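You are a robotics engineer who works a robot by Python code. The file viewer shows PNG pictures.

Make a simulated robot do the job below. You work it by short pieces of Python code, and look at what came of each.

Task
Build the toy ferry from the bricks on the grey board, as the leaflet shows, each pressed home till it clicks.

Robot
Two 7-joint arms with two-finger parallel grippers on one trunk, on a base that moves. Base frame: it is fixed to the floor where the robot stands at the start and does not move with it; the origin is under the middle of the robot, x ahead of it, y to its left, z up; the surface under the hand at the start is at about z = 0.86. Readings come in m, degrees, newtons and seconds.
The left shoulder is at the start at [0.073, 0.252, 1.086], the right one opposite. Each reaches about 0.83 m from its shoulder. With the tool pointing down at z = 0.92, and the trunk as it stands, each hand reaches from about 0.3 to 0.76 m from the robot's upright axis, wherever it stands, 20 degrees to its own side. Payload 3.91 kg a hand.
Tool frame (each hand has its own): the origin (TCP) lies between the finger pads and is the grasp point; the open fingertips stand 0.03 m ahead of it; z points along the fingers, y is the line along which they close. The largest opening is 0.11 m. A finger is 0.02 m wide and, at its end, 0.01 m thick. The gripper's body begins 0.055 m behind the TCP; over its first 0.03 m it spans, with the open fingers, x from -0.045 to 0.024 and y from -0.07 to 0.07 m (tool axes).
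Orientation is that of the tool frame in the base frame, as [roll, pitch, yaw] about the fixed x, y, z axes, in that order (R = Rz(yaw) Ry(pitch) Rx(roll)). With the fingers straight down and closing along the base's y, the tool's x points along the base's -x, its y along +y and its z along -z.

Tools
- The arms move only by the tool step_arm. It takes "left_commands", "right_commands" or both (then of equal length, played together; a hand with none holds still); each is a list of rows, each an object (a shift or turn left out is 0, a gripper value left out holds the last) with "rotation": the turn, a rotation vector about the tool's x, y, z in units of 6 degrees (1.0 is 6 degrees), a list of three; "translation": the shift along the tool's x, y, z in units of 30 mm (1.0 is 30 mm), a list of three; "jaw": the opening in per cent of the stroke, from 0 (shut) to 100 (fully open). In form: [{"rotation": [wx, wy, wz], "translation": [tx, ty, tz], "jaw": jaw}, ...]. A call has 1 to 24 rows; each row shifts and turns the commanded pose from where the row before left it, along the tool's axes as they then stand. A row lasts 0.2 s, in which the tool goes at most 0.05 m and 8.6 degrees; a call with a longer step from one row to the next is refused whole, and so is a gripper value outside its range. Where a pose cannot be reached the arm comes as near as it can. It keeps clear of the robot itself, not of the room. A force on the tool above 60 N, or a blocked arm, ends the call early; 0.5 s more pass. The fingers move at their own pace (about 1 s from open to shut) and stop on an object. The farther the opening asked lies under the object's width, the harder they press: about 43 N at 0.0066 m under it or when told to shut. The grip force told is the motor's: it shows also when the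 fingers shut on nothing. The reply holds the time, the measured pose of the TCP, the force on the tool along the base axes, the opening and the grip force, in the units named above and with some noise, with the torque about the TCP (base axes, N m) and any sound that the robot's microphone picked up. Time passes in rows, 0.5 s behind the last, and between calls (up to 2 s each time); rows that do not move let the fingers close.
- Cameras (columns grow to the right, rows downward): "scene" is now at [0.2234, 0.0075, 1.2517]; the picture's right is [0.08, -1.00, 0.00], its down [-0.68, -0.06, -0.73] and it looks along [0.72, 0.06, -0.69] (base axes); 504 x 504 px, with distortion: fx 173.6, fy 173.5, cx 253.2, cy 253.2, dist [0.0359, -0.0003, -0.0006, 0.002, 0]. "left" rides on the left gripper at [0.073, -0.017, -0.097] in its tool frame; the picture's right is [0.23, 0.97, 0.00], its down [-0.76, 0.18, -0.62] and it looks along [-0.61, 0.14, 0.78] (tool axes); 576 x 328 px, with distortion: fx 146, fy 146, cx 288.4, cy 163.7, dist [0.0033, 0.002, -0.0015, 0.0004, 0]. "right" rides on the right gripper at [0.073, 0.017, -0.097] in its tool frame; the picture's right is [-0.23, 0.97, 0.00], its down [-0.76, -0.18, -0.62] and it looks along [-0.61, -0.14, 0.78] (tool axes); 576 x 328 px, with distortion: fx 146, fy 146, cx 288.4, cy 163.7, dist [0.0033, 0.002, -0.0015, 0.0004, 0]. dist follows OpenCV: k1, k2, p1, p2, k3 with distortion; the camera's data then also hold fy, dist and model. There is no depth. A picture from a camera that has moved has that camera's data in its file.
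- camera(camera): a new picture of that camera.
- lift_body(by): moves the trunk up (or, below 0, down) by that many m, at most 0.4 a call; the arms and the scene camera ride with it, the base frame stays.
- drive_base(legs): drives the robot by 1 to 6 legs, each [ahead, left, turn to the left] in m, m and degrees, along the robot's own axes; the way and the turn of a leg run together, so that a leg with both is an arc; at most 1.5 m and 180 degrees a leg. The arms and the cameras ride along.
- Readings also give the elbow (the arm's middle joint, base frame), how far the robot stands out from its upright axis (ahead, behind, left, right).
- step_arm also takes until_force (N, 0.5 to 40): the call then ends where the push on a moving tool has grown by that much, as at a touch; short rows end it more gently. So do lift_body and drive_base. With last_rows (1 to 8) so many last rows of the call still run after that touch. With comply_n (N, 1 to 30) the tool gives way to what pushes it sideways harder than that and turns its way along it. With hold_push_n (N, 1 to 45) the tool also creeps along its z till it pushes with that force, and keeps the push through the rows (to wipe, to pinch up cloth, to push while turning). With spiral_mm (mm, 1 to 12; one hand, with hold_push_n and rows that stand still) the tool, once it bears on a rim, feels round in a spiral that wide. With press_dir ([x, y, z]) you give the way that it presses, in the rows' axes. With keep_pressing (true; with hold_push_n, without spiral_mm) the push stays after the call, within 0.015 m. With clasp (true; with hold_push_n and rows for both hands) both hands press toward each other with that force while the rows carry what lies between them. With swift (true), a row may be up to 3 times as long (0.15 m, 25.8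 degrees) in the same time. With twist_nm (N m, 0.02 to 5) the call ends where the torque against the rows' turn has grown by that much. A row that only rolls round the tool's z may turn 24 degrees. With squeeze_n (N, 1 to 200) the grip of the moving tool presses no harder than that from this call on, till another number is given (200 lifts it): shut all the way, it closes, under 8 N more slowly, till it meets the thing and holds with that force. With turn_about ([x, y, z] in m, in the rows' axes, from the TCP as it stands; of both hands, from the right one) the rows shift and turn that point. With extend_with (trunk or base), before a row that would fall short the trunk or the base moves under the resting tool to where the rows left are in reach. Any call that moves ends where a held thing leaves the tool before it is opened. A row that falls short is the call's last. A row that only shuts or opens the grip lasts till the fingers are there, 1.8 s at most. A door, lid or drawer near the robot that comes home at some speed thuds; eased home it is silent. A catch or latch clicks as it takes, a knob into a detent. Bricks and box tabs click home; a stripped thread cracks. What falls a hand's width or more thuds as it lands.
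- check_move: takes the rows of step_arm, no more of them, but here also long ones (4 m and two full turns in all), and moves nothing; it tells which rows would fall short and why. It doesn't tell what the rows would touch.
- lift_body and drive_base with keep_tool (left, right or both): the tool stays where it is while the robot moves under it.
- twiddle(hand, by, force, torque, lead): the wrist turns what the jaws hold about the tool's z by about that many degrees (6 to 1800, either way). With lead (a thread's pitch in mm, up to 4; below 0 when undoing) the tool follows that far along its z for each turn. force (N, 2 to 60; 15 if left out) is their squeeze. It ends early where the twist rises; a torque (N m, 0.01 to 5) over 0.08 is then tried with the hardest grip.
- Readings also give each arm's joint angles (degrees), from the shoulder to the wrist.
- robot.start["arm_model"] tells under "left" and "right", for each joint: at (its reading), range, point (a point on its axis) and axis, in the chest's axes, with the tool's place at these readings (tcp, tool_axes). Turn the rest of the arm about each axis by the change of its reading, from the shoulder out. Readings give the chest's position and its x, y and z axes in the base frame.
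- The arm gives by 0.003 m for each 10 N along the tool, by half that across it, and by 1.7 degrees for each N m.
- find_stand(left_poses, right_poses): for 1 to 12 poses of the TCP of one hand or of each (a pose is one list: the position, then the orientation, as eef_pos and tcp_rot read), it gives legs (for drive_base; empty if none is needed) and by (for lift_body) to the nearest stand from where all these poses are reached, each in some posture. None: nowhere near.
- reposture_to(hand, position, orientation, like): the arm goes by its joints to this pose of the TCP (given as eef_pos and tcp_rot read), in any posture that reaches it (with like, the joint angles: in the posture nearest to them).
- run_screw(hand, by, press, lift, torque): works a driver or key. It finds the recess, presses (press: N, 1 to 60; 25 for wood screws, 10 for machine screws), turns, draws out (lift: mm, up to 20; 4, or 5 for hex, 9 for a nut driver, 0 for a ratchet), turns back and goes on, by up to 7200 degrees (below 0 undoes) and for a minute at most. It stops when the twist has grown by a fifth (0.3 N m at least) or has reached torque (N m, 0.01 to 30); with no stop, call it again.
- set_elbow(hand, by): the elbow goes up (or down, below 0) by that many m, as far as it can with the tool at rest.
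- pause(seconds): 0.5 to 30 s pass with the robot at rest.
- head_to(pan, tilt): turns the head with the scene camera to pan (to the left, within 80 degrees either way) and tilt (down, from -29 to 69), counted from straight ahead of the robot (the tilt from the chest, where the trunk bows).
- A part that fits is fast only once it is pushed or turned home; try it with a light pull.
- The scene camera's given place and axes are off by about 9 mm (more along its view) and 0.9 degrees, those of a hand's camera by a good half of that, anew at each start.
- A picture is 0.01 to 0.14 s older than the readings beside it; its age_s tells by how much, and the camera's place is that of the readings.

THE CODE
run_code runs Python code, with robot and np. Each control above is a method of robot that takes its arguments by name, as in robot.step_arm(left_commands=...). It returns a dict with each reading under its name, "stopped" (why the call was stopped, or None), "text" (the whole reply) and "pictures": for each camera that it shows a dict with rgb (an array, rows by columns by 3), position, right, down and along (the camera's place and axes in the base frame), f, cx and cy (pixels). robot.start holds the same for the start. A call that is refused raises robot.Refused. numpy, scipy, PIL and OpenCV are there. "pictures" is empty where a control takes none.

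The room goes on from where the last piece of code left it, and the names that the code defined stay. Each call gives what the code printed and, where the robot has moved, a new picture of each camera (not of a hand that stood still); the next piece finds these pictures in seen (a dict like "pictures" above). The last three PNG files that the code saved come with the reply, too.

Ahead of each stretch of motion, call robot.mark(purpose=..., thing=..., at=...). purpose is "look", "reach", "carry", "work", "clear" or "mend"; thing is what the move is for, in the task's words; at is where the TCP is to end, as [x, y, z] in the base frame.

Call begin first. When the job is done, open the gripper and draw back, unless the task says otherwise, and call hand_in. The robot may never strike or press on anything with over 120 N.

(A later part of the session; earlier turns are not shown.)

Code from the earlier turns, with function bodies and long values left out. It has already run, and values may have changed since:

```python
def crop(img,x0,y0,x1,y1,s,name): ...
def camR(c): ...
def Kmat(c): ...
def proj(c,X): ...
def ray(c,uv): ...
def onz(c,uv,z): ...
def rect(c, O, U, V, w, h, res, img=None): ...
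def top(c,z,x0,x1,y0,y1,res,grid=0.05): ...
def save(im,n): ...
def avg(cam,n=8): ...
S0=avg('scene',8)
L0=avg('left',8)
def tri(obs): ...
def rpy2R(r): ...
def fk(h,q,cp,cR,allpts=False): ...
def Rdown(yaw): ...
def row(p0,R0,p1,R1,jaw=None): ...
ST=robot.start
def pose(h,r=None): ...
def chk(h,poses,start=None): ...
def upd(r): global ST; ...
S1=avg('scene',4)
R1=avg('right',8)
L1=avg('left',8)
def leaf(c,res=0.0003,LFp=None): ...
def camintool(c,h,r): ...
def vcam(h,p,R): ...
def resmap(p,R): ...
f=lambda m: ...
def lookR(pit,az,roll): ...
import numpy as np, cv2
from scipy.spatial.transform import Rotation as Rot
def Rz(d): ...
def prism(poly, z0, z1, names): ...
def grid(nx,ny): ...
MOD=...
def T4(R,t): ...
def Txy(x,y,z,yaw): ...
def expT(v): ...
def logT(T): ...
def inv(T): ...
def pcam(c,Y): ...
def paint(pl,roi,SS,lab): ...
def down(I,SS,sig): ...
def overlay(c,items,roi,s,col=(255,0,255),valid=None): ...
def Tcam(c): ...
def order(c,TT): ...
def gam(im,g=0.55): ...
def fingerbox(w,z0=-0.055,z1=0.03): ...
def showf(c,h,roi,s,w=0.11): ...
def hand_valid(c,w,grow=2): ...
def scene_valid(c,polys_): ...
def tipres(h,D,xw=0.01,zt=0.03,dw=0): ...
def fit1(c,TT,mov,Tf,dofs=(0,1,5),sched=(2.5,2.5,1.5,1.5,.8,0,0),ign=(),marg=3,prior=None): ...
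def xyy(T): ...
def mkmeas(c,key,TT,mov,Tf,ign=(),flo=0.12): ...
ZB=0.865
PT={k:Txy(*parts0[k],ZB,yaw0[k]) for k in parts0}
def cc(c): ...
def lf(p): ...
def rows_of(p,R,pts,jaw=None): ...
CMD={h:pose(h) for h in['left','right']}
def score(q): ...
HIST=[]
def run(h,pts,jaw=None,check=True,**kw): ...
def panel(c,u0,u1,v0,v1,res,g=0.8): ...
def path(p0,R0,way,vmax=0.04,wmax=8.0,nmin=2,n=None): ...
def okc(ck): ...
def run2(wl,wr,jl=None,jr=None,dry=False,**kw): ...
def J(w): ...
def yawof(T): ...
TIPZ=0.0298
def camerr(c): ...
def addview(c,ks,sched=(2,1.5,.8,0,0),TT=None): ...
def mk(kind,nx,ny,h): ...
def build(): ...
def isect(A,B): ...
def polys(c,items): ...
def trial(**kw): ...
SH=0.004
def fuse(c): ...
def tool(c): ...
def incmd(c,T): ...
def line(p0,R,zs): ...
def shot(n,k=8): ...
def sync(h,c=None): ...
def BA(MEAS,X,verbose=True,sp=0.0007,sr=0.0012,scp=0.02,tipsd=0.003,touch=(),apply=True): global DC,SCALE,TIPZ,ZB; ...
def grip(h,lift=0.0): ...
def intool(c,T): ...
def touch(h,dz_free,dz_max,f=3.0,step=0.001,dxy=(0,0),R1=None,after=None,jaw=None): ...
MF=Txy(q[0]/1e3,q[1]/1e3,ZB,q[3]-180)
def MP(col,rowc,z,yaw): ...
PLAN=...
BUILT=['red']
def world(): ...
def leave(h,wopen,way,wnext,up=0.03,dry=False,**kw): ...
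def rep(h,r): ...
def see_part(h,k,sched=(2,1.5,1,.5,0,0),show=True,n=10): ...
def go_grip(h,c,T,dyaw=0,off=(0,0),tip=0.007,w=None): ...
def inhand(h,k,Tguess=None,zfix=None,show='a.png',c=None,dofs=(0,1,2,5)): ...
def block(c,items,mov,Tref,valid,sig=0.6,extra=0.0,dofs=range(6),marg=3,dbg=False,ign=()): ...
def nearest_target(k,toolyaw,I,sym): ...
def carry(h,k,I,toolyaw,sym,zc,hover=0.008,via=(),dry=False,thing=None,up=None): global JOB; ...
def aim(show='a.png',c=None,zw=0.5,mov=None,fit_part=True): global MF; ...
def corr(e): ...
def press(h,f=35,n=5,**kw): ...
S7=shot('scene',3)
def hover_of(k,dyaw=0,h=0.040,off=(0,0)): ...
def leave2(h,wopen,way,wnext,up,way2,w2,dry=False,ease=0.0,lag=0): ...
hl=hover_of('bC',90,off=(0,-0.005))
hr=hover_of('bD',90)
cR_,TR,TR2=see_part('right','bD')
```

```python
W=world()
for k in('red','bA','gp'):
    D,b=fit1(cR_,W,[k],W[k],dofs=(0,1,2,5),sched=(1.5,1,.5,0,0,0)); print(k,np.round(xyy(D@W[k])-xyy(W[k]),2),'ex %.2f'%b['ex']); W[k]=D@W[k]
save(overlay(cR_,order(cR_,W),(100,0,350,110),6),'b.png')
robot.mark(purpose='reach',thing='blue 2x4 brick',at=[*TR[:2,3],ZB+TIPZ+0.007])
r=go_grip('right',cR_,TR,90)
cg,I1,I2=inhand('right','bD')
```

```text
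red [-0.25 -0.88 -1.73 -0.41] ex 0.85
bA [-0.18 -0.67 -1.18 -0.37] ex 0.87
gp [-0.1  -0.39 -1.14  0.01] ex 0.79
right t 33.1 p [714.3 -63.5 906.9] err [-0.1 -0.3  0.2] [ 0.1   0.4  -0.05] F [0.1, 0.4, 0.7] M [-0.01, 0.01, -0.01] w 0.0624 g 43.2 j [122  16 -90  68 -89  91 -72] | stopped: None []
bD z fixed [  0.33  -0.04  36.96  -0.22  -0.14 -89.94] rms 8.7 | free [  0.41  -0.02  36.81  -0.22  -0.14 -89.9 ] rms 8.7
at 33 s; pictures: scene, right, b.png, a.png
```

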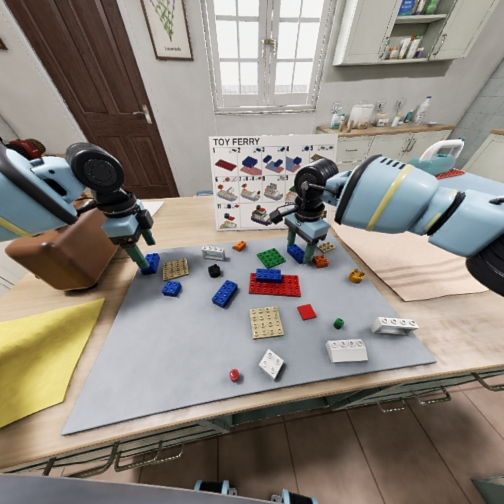

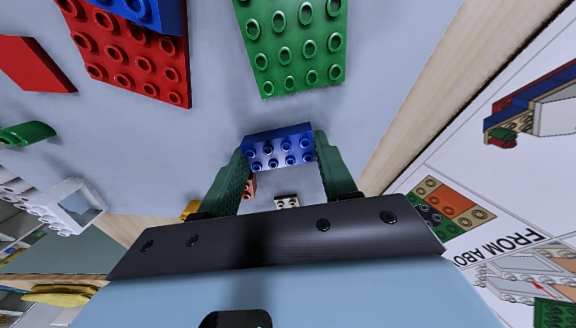

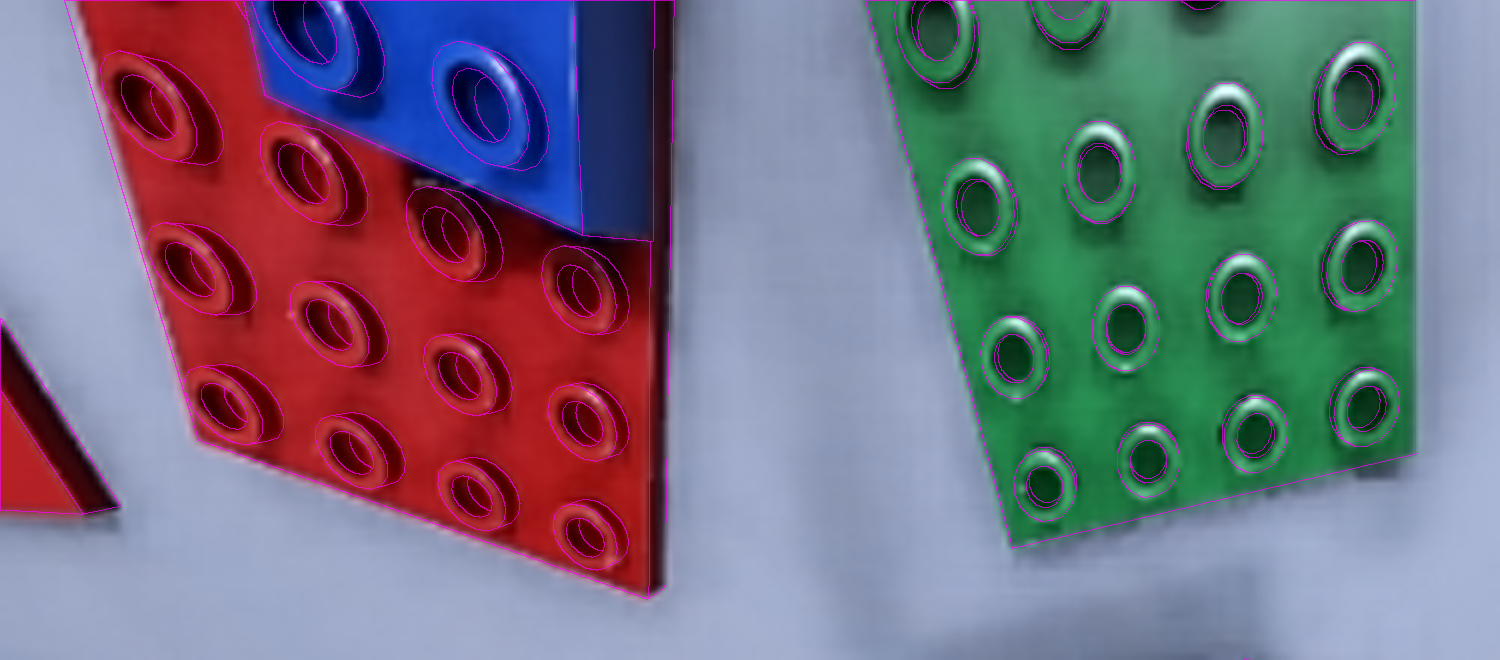

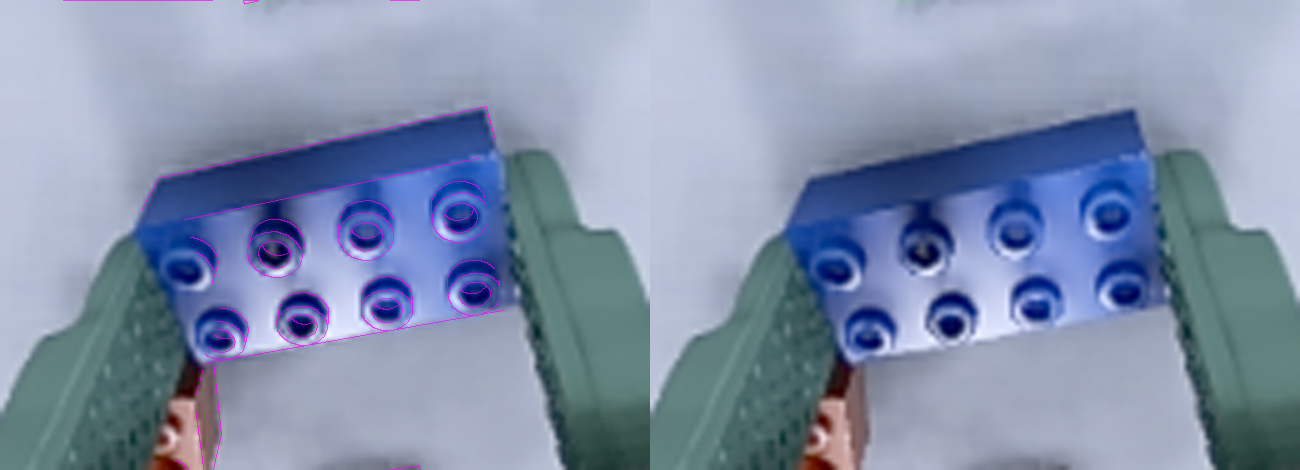

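```python
def rectp(T,x0,x1,y0,y1): return (np.array([[x0,y0,0,1],[x1,y0,0,1],[x1,y1,0,1],[x0,y1,0,1]])@T.T)[:,:2]
def psep(A,B):
    best=-9
    for P_,Q_ in((A,B),(B,A)):
        e=np.roll(P_,-1,0)-P_; n=np.c_[e[:,1],-e[:,0]]; n/=np.linalg.norm(n,axis=1,keepdims=True); n*=np.sign(((P_-P_.mean(0))*n).sum(1))[:,None]
        best=max(best,((Q_@n.T)-(P_*n).sum(1)).min(0).max())
    return best
def solids(k,T):
    m=MOD[k]; a,b=m['a'],m['b']
    if m['kind']=='round': t=np.arange(12)*np.pi/6; Pq=T[:2,3]+a*np.c_[np.cos(t),np.sin(t)]
    else: Pq=rectp(T,-a,a,-b,b)
    out=[(Pq,T[2,3],T[2,3]+m['h'])]
    if len(m['S']): s=m['S'].reshape(-1,3); out.append((rectp(T,s[:,0].min(),s[:,0].max(),s[:,1].min(),s[:,1].max()),T[2,3]+m['h'],T[2,3]+m['h']+SH))
    return out
def handsolids(h,T,w):
    z=T[2,3]; sg=-1 if h=='left' else 1; o=[]
    for s in(-1,1):
        o.append(('tip',rectp(T,-.01,.01,s*w/2,s*(w/2+.01)),z-.03,z)); o.append(('finger',rectp(T,-.011,.011,s*w/2,s*(w/2+.019)),z-.004,z+.055))
    o+=[('body',rectp(T,-.045,.024,-.072,.072),z+.055,z+.13),('cam',rectp(T,.055,.10,sg*.017-.018,sg*.017+.018),z+.085,z+.13)]
    return o
def clearance(h,pts,w,held=None,I=None,skip=(),start=None,thr=0.006,t0=0):
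    W=world(); obs=[(k,s) for k,T in W.items() if k!=held and k not in skip for s in solids(k,T)]
    seq=[start or CMD[h]]+list(pts); ws=list(w) if np.ndim(w) else [w]*len(pts); res={}
    for i in range(t0,len(pts)):
        (pa,Ra),(pb,Rb)=seq[i],seq[i+1]; rv=Rot.from_matrix(Ra.T@Rb).as_rotvec()
        for f in(.25,.5,.75,1):
            T=T4(Ra@Rot.from_rotvec(rv*f).as_matrix(),pa+f*(pb-pa)); ms=handsolids(h,T,ws[i])
            if held: ms.append(('part',)+solids(held,T@I)[0])
            for nm,A,z0,z1 in ms:
                for k,(B,b0,b1) in obs:
                    gz=max(z0-b1,b0-z1)
                    if gz>thr or np.linalg.norm(A.mean(0)-B.mean(0))>0.16: continue
                    d=max(gz,psep(A,B))
                    if d<thr and d<res.get((nm,k),(9,))[0]: res[(nm,k)]=(d,i)
    return {k:(round(v[0]*1e3,1),v[1]) for k,v in res.items()}
def carry(h,k,I,toolyaw,sym,zc,hover=0.008,away=(0,0),via=(),dry=False,thing=None,up=None,minc=0.0012):
    global JOB
    Tp=nearest_target(k,toolyaw,I,sym); Tt=MF@Tp@inv(I); p,R=CMD[h]; Rt=Tt[:3,:3]; aw=MF[:3,:3]@[away[0],away[1],0]; pt=Tt[:3,3]+[0,0,hover]+aw
    zt=max(ZB+I[2,3]+zc,pt[2]+0.012); d=pt[:2]-p[:2]; d/=np.linalg.norm(d); up=min(zt-p[2],0.035) if up is None else up
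    way=[(np.r_[p[:2],p[2]+up],R,0.025)]+list(via)
    if zt-p[2]-up>0.01 and not len(via): way.append((np.r_[p[:2]+0.3*(pt[:2]-p[:2]),zt],R@Rot.from_rotvec(0.35*Rot.from_matrix(R.T@Rt).as_rotvec()).as_matrix()))
    way+=[(np.r_[pt[:2]+aw[:2],zt],Rt),(pt,Rt,0.014)]
    pts=path(p,R,way); cl=clearance(h,pts,ST[h+'_grip_width'],k,I); print(len(pts),'rows; near:',cl)
    if dry: print(robot.check_move(**{h+'_commands':rows_of(p,R,pts[:24])})['text']); return pts
    if any(v[0]<minc*1e3 for v in cl.values()): raise RuntimeError('too near')
    robot.mark(purpose='carry',thing=thing,at=Tt[:3,3].tolist()); JOB=dict(h=h,k=k,I=I,Tp=Tp,thing=thing)
    return run(h,pts)
MF=Txy(MF[0,3]-0.0002,MF[1,3]-0.0003,ZB,yawof(MF)-0.35)
Ia=I1.copy(); Ia[:3,3]=(I1[:3,3]+I2[:3,3])/2
r=carry('right','bD',Ia,180,180,0.042,away=(0,-0.003),thing='blue 2x4 brick')
E=aim()
```

```text
12 rows; near: {('part', 'bA'): (np.float64(3.4), 11), ('part', 'red'): (np.float64(4.0), 11)}
right t 36.0 p [579.5  23.2 922.8] err [-1.8  0.5  1.5] [ 0.14  0.09 -0.19] F [-0.7, -0.7, -0.1] M [0.05, -0.01, 0.02] w 0.0624 g 43.0 j [123  14 -88  95 -87  92 -99] | stopped: None []
model moved [-2.06  0.67  0.    0.24] free z [ 0.58 -0.21 -0.89 -0.09] ex 0.78 | part [  0.3   -0.01  36.88  -0.22  -0.14 -89.97] [  0.58   0.06  36.44 -89.9 ] ex 0.65
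   fix/fix target minus part [ 3.13 -0.03 -9.21  0.51]
   free/fix target minus part [  3.73  -0.21 -10.1    0.41]
   free/free target minus part [  4.02  -0.28 -10.54   0.35]
at 36 s; pictures: scene, right, a.png
```

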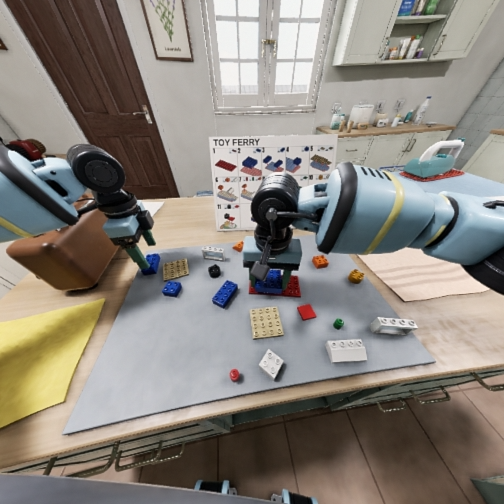

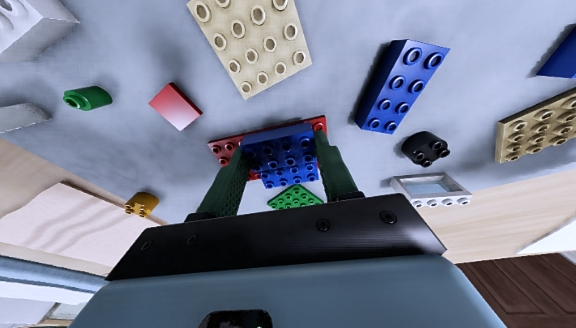

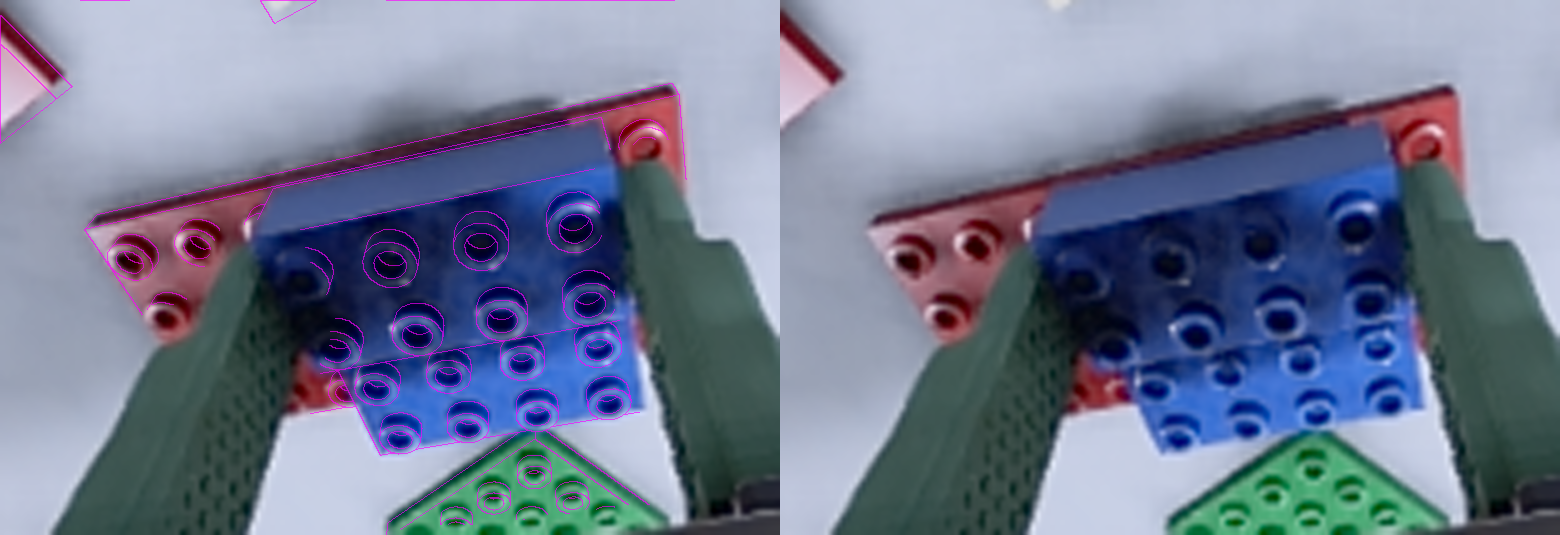

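```python
def touch(h,dz_free,dz_max,f=3.0,step=0.0015,dxy=(0,0),R1=None,jaw=None,first=0.5):
    p,R=CMD[h]; R1=R if R1 is None else R1; q=p+[dxy[0],dxy[1],0]; pts=[]
    if np.hypot(*dxy)>0.0015: pts.append((q-[0,0,dz_free*first],R1))
    pts.append((q-[0,0,dz_free],R1))
    pts+=line(q,R1,q[2]-np.arange(dz_free+step,dz_max+1e-9,step))
    r=upd(robot.step_arm(**{h+'_commands':rows_of(p,R,pts,jaw)},until_force=f)); CMD[h]=(np.r_[q[:2],pose(h,r)[0][2]],R1); HIST.append((h,r['text'])); rep(h,r); return r
def setdown(e,f=5,gap=0.004):
    h=JOB['h']; d,R1_=corr(np.array(e,float)); JOB['zseat']=tool(JOB['c'])[2,3]+e[2]/1e3; dz=-e[2]/1e3-gap
    robot.mark(purpose='work',thing=JOB['thing'],at=[*(CMD[h][0][:2]+d),JOB['zseat']])
    r=touch(h,max(dz-0.0015,0.0005),dz+0.0075,f=f,dxy=d,R1=R1_)
    c=shot(h,12); CMD[h]=(np.r_[CMD[h][0][:2],tool(c)[2,3]],CMD[h][1]); print('over seat by %.1f'%((tool(c)[2,3]-JOB['zseat'])*1e3))
    return aim(c=c)
E=setdown([3.5,-0.15,-9.7,0.42])
```

```text
right t 37.7 p [584.6  22.2 917.5] err [-0.2 -0.4  0. ] [ 0.14  0.09 -0.21] F [0.5, 0.7, 0.1] M [0.02, 0.03, -0.01] w 0.0624 g 42.5 j [ 123   14  -88   94  -88   92 -100] | stopped: stopped in row 6 (right hand): the force on the tool changed by as much as was asked; the commanded pose now lies on the row's line, as far along as the tool got []
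over seat by 3.9
model moved [ 1.49  0.23  0.   -0.12] free z [ 0.53 -0.2  -0.85 -0.09] ex 0.77 | part [  0.28  -0.01  36.88  -0.21  -0.14 -90.12] [  0.16  -0.06  37.09 -90.12] ex 0.66
   fix/fix target minus part [-0.72  0.96 -3.43  0.11]
   free/fix target minus part [-0.17  0.78 -4.27  0.01]
   free/free target minus part [-0.29  0.83 -4.06  0.02]
at 38 s; pictures: scene, right, a.png
```

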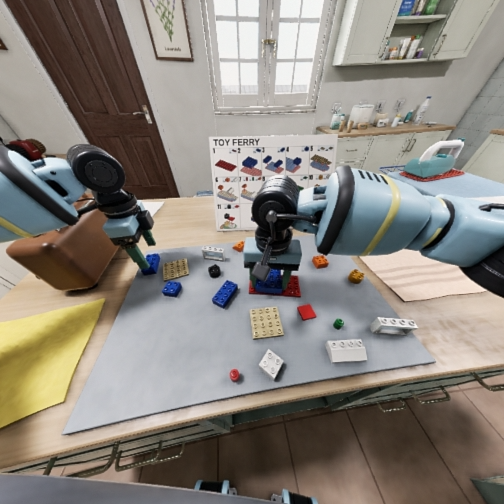

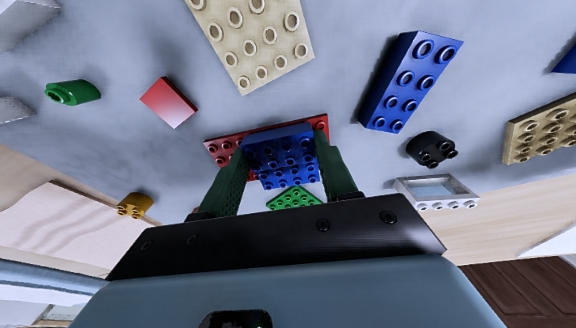

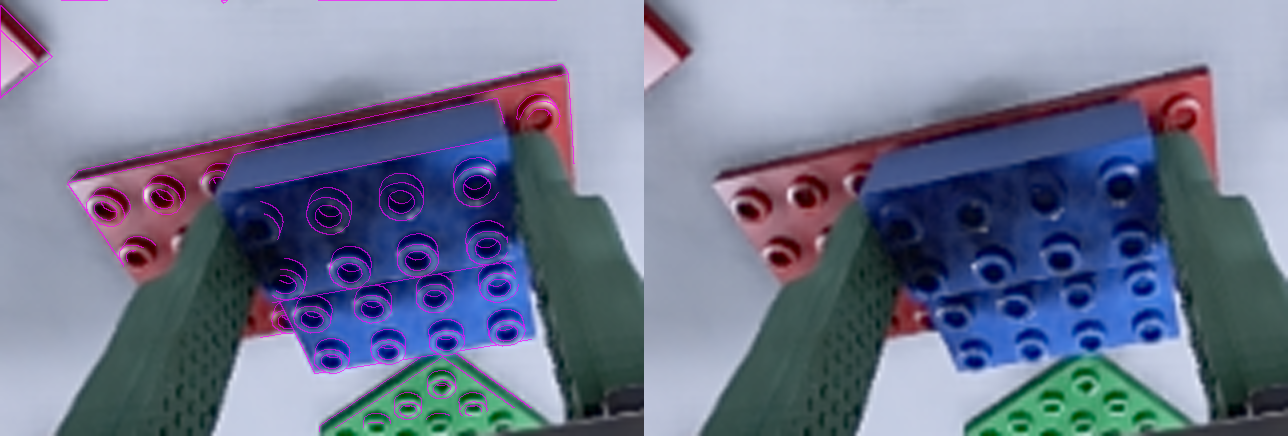

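```python
def press(h,f=32,n=5,d=(0,0),dyaw=0,**kw):
    p,R=CMD[h]; q=p+[d[0]/1e3,d[1]/1e3,0]; R2=Rz(dyaw)@R
    rows=[row(p,R,q,R2)]+[{'translation':[0,0,0]}]*(n-1)
    r=upd(robot.step_arm(**{h+'_commands':rows},hold_push_n=f,**kw)); CMD[h]=(q,R2); HIST.append((h,r['text'])); rep(h,r)
    JOB['click']='click' in r['text']; return r
r=press('right',32,5,d=(-0.2,0.7))
c=shot('right',10); print('over seat by %.1f'%((tool(c)[2,3]-JOB['zseat'])*1e3)); E=aim(c=c)
```

```text
right t 39.0 p [584.4  23.5 913. ] err [-0.2  0.2 -3.7] [ 0.04 -0.11 -0.21] F [-0.8, -3.1, 31.3] M [-0.27, -0.04, 0.06] w 0.0624 g 42.7 j [ 122   14  -89   94  -88   92 -100] | stopped: None ['heard: click']
over seat by 0.5
model moved [ 1.14 -0.57 -0.   -0.04] free z [ 0.06 -0.02 -0.08 -0.01] ex 0.78 | part [  0.19  -0.07  36.88  -0.22  -0.14 -89.95] [  0.01  -0.13  37.2  -89.98] ex 0.63
   fix/fix target minus part [-0.17 -0.11  0.03 -0.07]
   free/fix target minus part [-0.1  -0.13 -0.05 -0.08]
   free/free target minus part [-0.29 -0.07  0.27 -0.05]
at 39 s; pictures: scene, right, a.png
```

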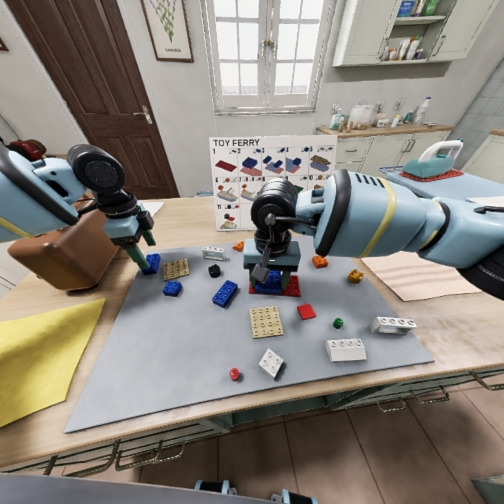

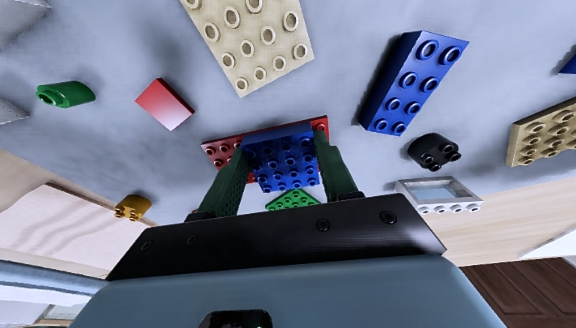

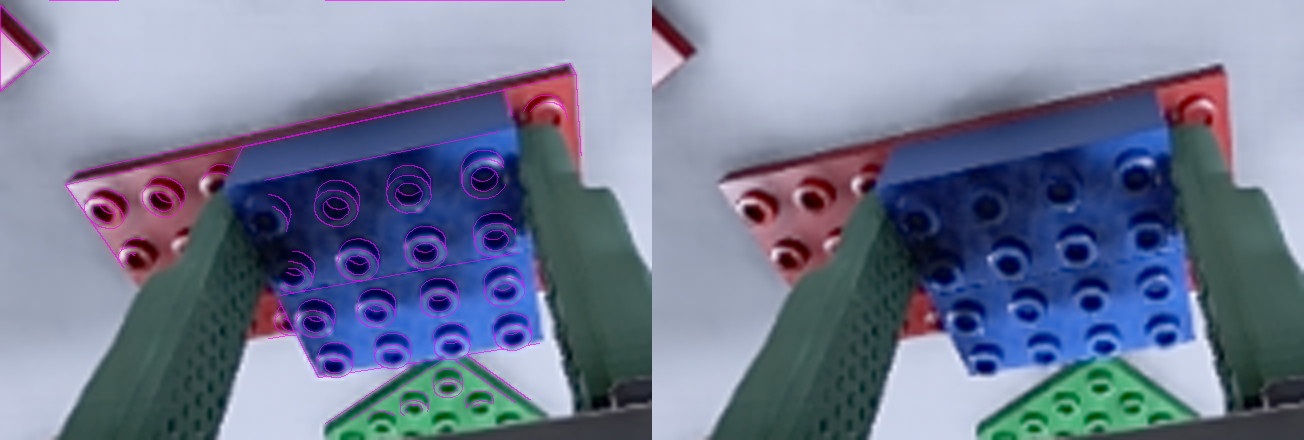

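```python
def done():
    h,k=JOB['h'],JOB['k']; PLAN[k]=JOB['Tp']; BUILT.append(k); PT.pop(k,None)
    CMD[h]=(np.r_[CMD[h][0][:2],tool(JOB['c'])[2,3]],CMD[h][1])
def leave(h,wopen,way,wnext,up=0.03,dry=False,ease=None,res=3.0,minc=0.0,**kw):
    """ease the push, open, rise, and go on along way; the fingers take the next width on the way"""
    p,R=CMD[h]; F=ST[h+'_ft_force'][2]
    if ease is None: ease=max(F-res,0)/2050
    p0=p-[0,0,0.001 if ease else 0]
    pts=path(p0,R,[(p+[0,0,up],R,0.022)]+way); n=len(pts)
    k0=next(i for i,(q,_) in enumerate(pts) if q[2]-p[2]>up*0.85)+2
    ws=([wopen]*k0+[wnext]*n)[:n]; cl=clearance(h,pts,ws,thr=0.005); print(n,'rows; near:',cl)
    rows=([{'translation':[0,0,-ease/0.03*f]} for f in(0.7,0.3)] if ease else [])+[{'jaw':J(wopen)}]+rows_of(p0,R,pts,[J(w) for w in ws])
    ck=robot.check_move(**{h+'_commands':rows})
    if dry: print(len(rows),ck['text']); return
    if not okc(ck): raise RuntimeError(ck['text'])
    if any(v[0]<minc*1e3 for v in cl.values()): raise RuntimeError('too near')
    r=upd(robot.step_arm(**{h+'_commands':rows},**kw)); CMD[h]=pts[-1]; HIST.append((h,r['text'])); rep(h,r); return r
done()
p,R=hover_of('t23',180,h=0.055); p=p+[0.0,-0.035,0]
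robot.mark(purpose='clear',thing='blue 2x4 brick',at=p.tolist())
r=leave('right',0.074,[(p,R)],0.048,up=0.036)
cL_,TL,TL2=see_part('left','bC')
```

```text
10 rows; near: {('tip', 'bD'): (np.float64(4.4), 1)}
right t 42.3 p [ 756.3 -193.8  951.7] err [-1.3 -1.8 -2.9] [0.22 0.39 0.14] F [-0.4, 0.2, 0.8] M [0.01, -0.01, -0.02] w 0.0483 g 0.1 j [125  25 -87  58 -89  96 -90] | stopped: None []
bC moved [-1.2  0.9  0.  -0.3] free z [ 0.2 -0.4 -1.1 -0. ] rms 7.0 7.0 in tool [  5.77  -2.09  70.8    0.31  -0.04 -90.25] cmd err [0.9 1.2 1.3]
at 42 s; pictures: scene, right, a.png
```

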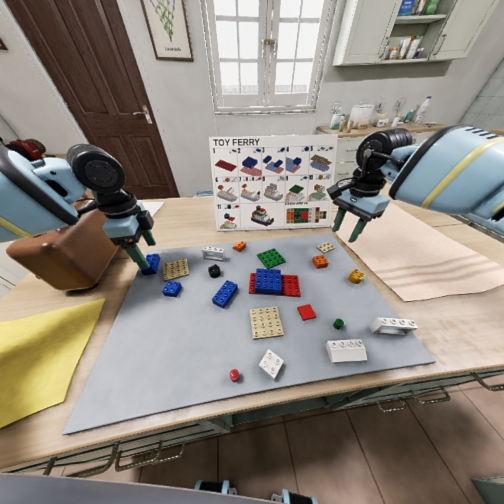

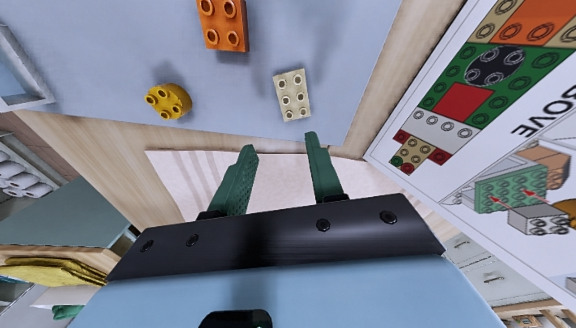

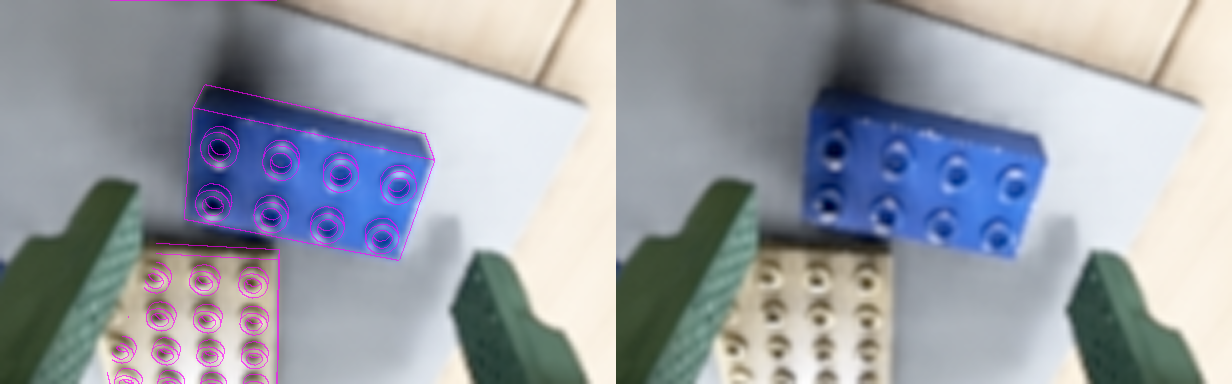

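```python
def anchor(c):
    h=c['name']; T=tool(c); CMD[h]=(T[:3,3].copy(),T[:3,:3].copy()); c['cmd']=T.copy()
def go_grip(h,c,T,dyaw=0,off=(0,0),tip=0.007,w=None,thing=None,k=None):
    anchor(c); p=(T@[off[0],off[1],0,1])[:3]; p[2]+=TIPZ+tip; Rg=Rdown(yawof(T)+dyaw)
    p0,R0_=CMD[h]; mid=np.r_[p[:2],min(p0[2]-0.2*(p0[2]-p[2]),p[2]+0.03)]
    pts=path(p0,R0_,[(mid,Rg,0.02),(p,Rg,0.015)]); rows=rows_of(p0,R0_,pts,None if w is None else J(w))
    cl=clearance(h,pts,w or ST[h+'_grip_width'],thr=0.005); print(len(pts),'rows; near:',cl)
    if any(v[0]<1.0 for v in cl.values()): raise RuntimeError('too near')
    ck=robot.check_move(**{h+'_commands':rows})
    if not okc(ck): raise RuntimeError(ck['text'])
    robot.mark(purpose='reach',thing=thing,at=p.tolist())
    rows+=[{'translation':[0,0,0]},{'jaw':0.0}]
    r=upd(robot.step_arm(**{h+'_commands':rows})); CMD[h]=pts[-1]; HIST.append((h,r['text'])); rep(h,r); return r
def mixI(I1,I2,w=0.6):
    I=I1.copy(); I[:3,3]=(1-w)*I1[:3,3]+w*I2[:3,3]; return I
cRw=shot('right',8); anchor(cRw)
r=go_grip('left',cL_,TL,90,off=(0,-0.005),thing='blue 2x4 brick')
cg,I1,I2=inhand('left','bC',show='b.png'); anchor(cg)
assert 0.060<r['left_grip_width']<0.065
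r=carry('left','bC',mixI(I1,I2),90,180,0.052,away=(-0.003,0),thing='blue 2x4 brick',up=0.04)
E=aim()
```

```text
4 rows; near: {}
left t 44.4 p [640.6 350.8 906.6] err [ 0.3 -0.2  0. ] [ 0.1   0.03 -0.1 ] F [0.0, -0.2, 0.1] M [0.03, -0.03, 0.03] w 0.0625 g 42.8 j [115  54 -80  96  87 -96 -31] | stopped: None []
bC z fixed [  4.81   0.15  36.53  -0.1   -0.03 -90.56] rms 7.0 | free [  5.01   0.12  36.13  -0.1   -0.03 -90.54] rms 7.0
13 rows; near: {('part', 'bA'): (np.float64(3.4), 12), ('part', 'bD'): (np.float64(3.4), 12), ('tip', 'bD'): (np.float64(3.9), 12), ('tip', 'bA'): (np.float64(4.5), 12), ('part', 'red'): (np.float64(4.0), 12)}
left t 47.4 p [599.2  68.1 920.3] err [-0.8 -0.9 -0.4] [ 0.01 -0.33  0.21] F [0.4, 0.2, 0.3] M [-0.04, 0.01, 0.01] w 0.0625 g 43.4 j [118  18 -82  95  88 -97 -13] | stopped: None []
model moved [-0.22  0.37  0.    0.23] free z [ 0.14 -1.5  -1.64 -0.22] ex 0.69 | part [  4.87   0.12  36.29  -0.1   -0.03 -90.6 ] [  5.41   0.05  35.41 -90.48] ex 0.63
   fix/fix target minus part [-0.68 -1.86 -7.21  0.14]
   free/fix target minus part [-0.29 -3.36 -8.85 -0.08]
   free/free target minus part [-0.21 -3.9  -9.73 -0.19]
at 47 s; pictures: scene, left, b.png, a.png
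```

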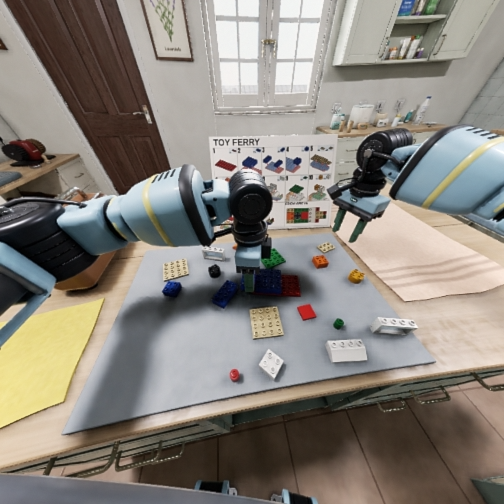

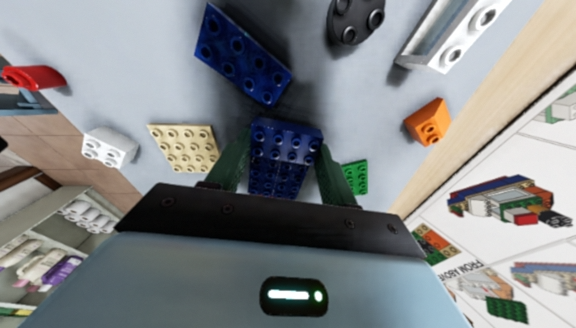

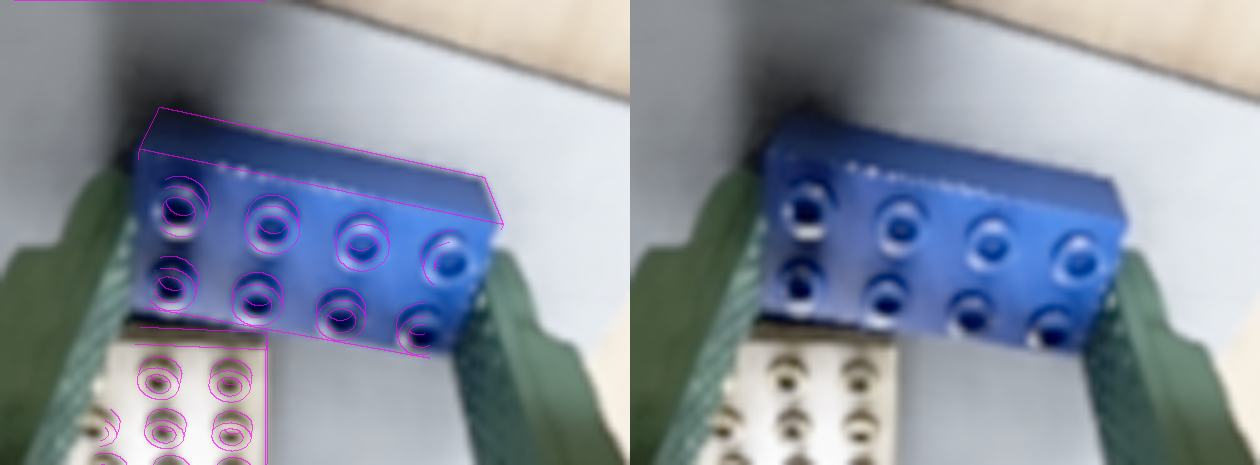

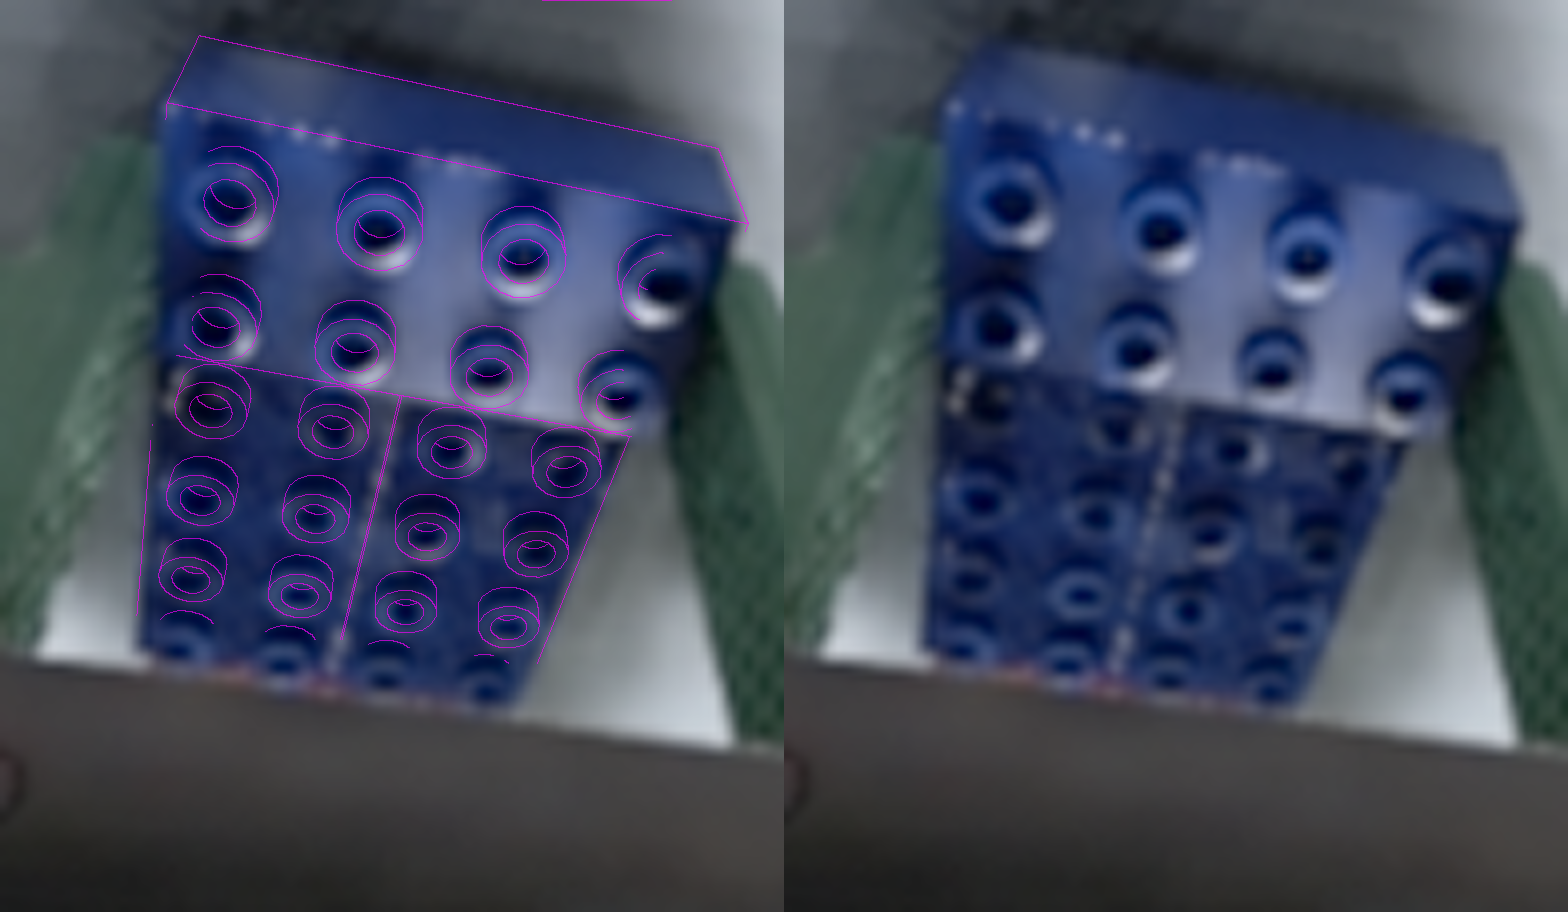

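```python
E=setdown([-0.5,-2.3,-7.7,0.0])
```

```text
left t 49.4 p [599.3  66.4 915. ] err [-0.2 -0.3  0. ] [ 0.01 -0.33  0.21] F [-0.4, 0.5, 0.1] M [0.01, -0.02, -0.03] w 0.0625 g 43.1 j [118  18 -83  95  87 -96 -13] | stopped: stopped in row 7 (left hand): the force on the tool changed by as much as was asked; the commanded pose now lies on the row's line, as far along as the tool got []
over seat by 2.8
model moved [0.44 0.2  0.   0.42] free z [ 0.11 -0.81 -0.89  0.01] ex 0.68 | part [  4.94   0.1   36.29  -0.1   -0.03 -90.5 ] [  5.13   0.08  35.93 -90.45] ex 0.61
   fix/fix target minus part [-0.25  0.47 -2.33  0.46]
   free/fix target minus part [-0.14 -0.34 -3.22  0.47]
   free/free target minus part [-0.12 -0.53 -3.58  0.42]
at 49 s; pictures: scene, left, a.png
```

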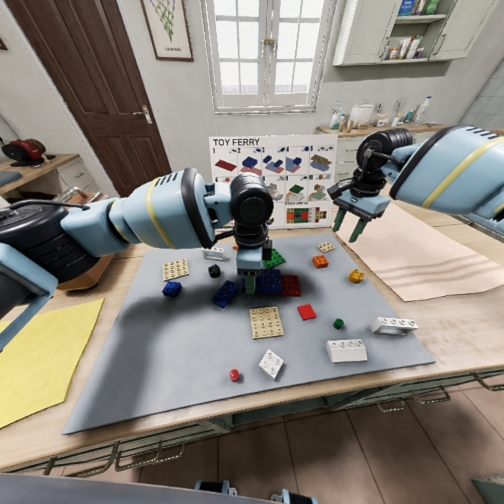

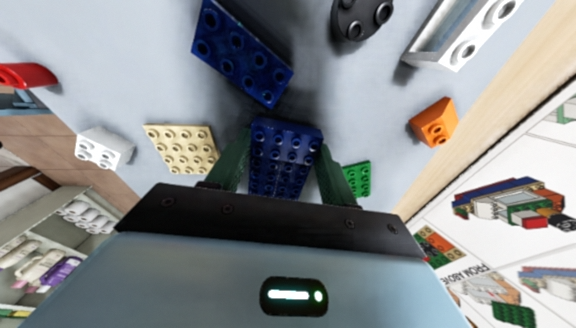

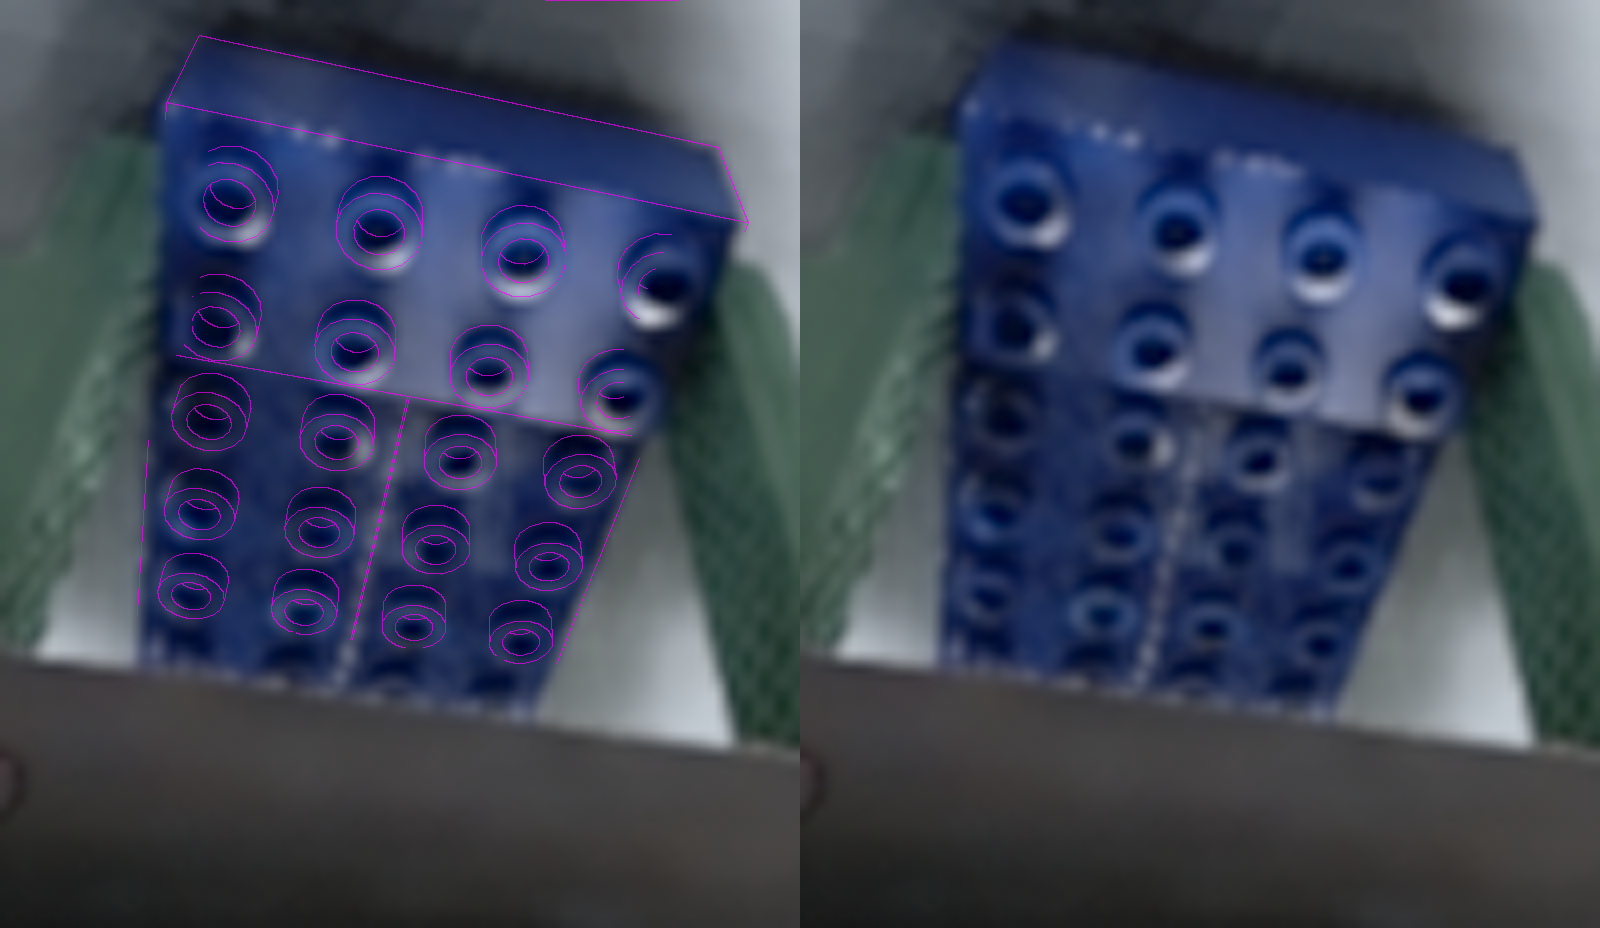

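```python
r=press('left',24,5,d=(-0.1,-0.3),dyaw=0.3)
c=shot('left',10); print('over seat by %.1f'%((tool(c)[2,3]-JOB['zseat'])*1e3)); E=aim(c=c)
```

```text
left t 50.5 p [600.2  65.6 912.7] err [ 0.8 -0.8 -2.3] [-0.09 -0.23 -0.09] F [0.3, 2.5, 25.6] M [0.12, 0.32, -0.06] w 0.0625 g 43.0 j [117  18 -83  94  87 -96 -13] | stopped: None ['heard: click']
over seat by 0.5
model moved [ 0.24 -1.    0.   -0.21] free z [0.03 0.05 0.04 0.07] ex 0.69 | part [  4.93   0.12  36.29  -0.1   -0.03 -90.35] [  5.19   0.09  35.83 -90.33] ex 0.57
   fix/fix target minus part [ 0.   -0.3  -0.02  0.04]
   free/fix target minus part [-0.05 -0.25  0.02  0.12]
   free/free target minus part [-0.01 -0.51 -0.44  0.1 ]
at 51 s; pictures: scene, left, a.png
```

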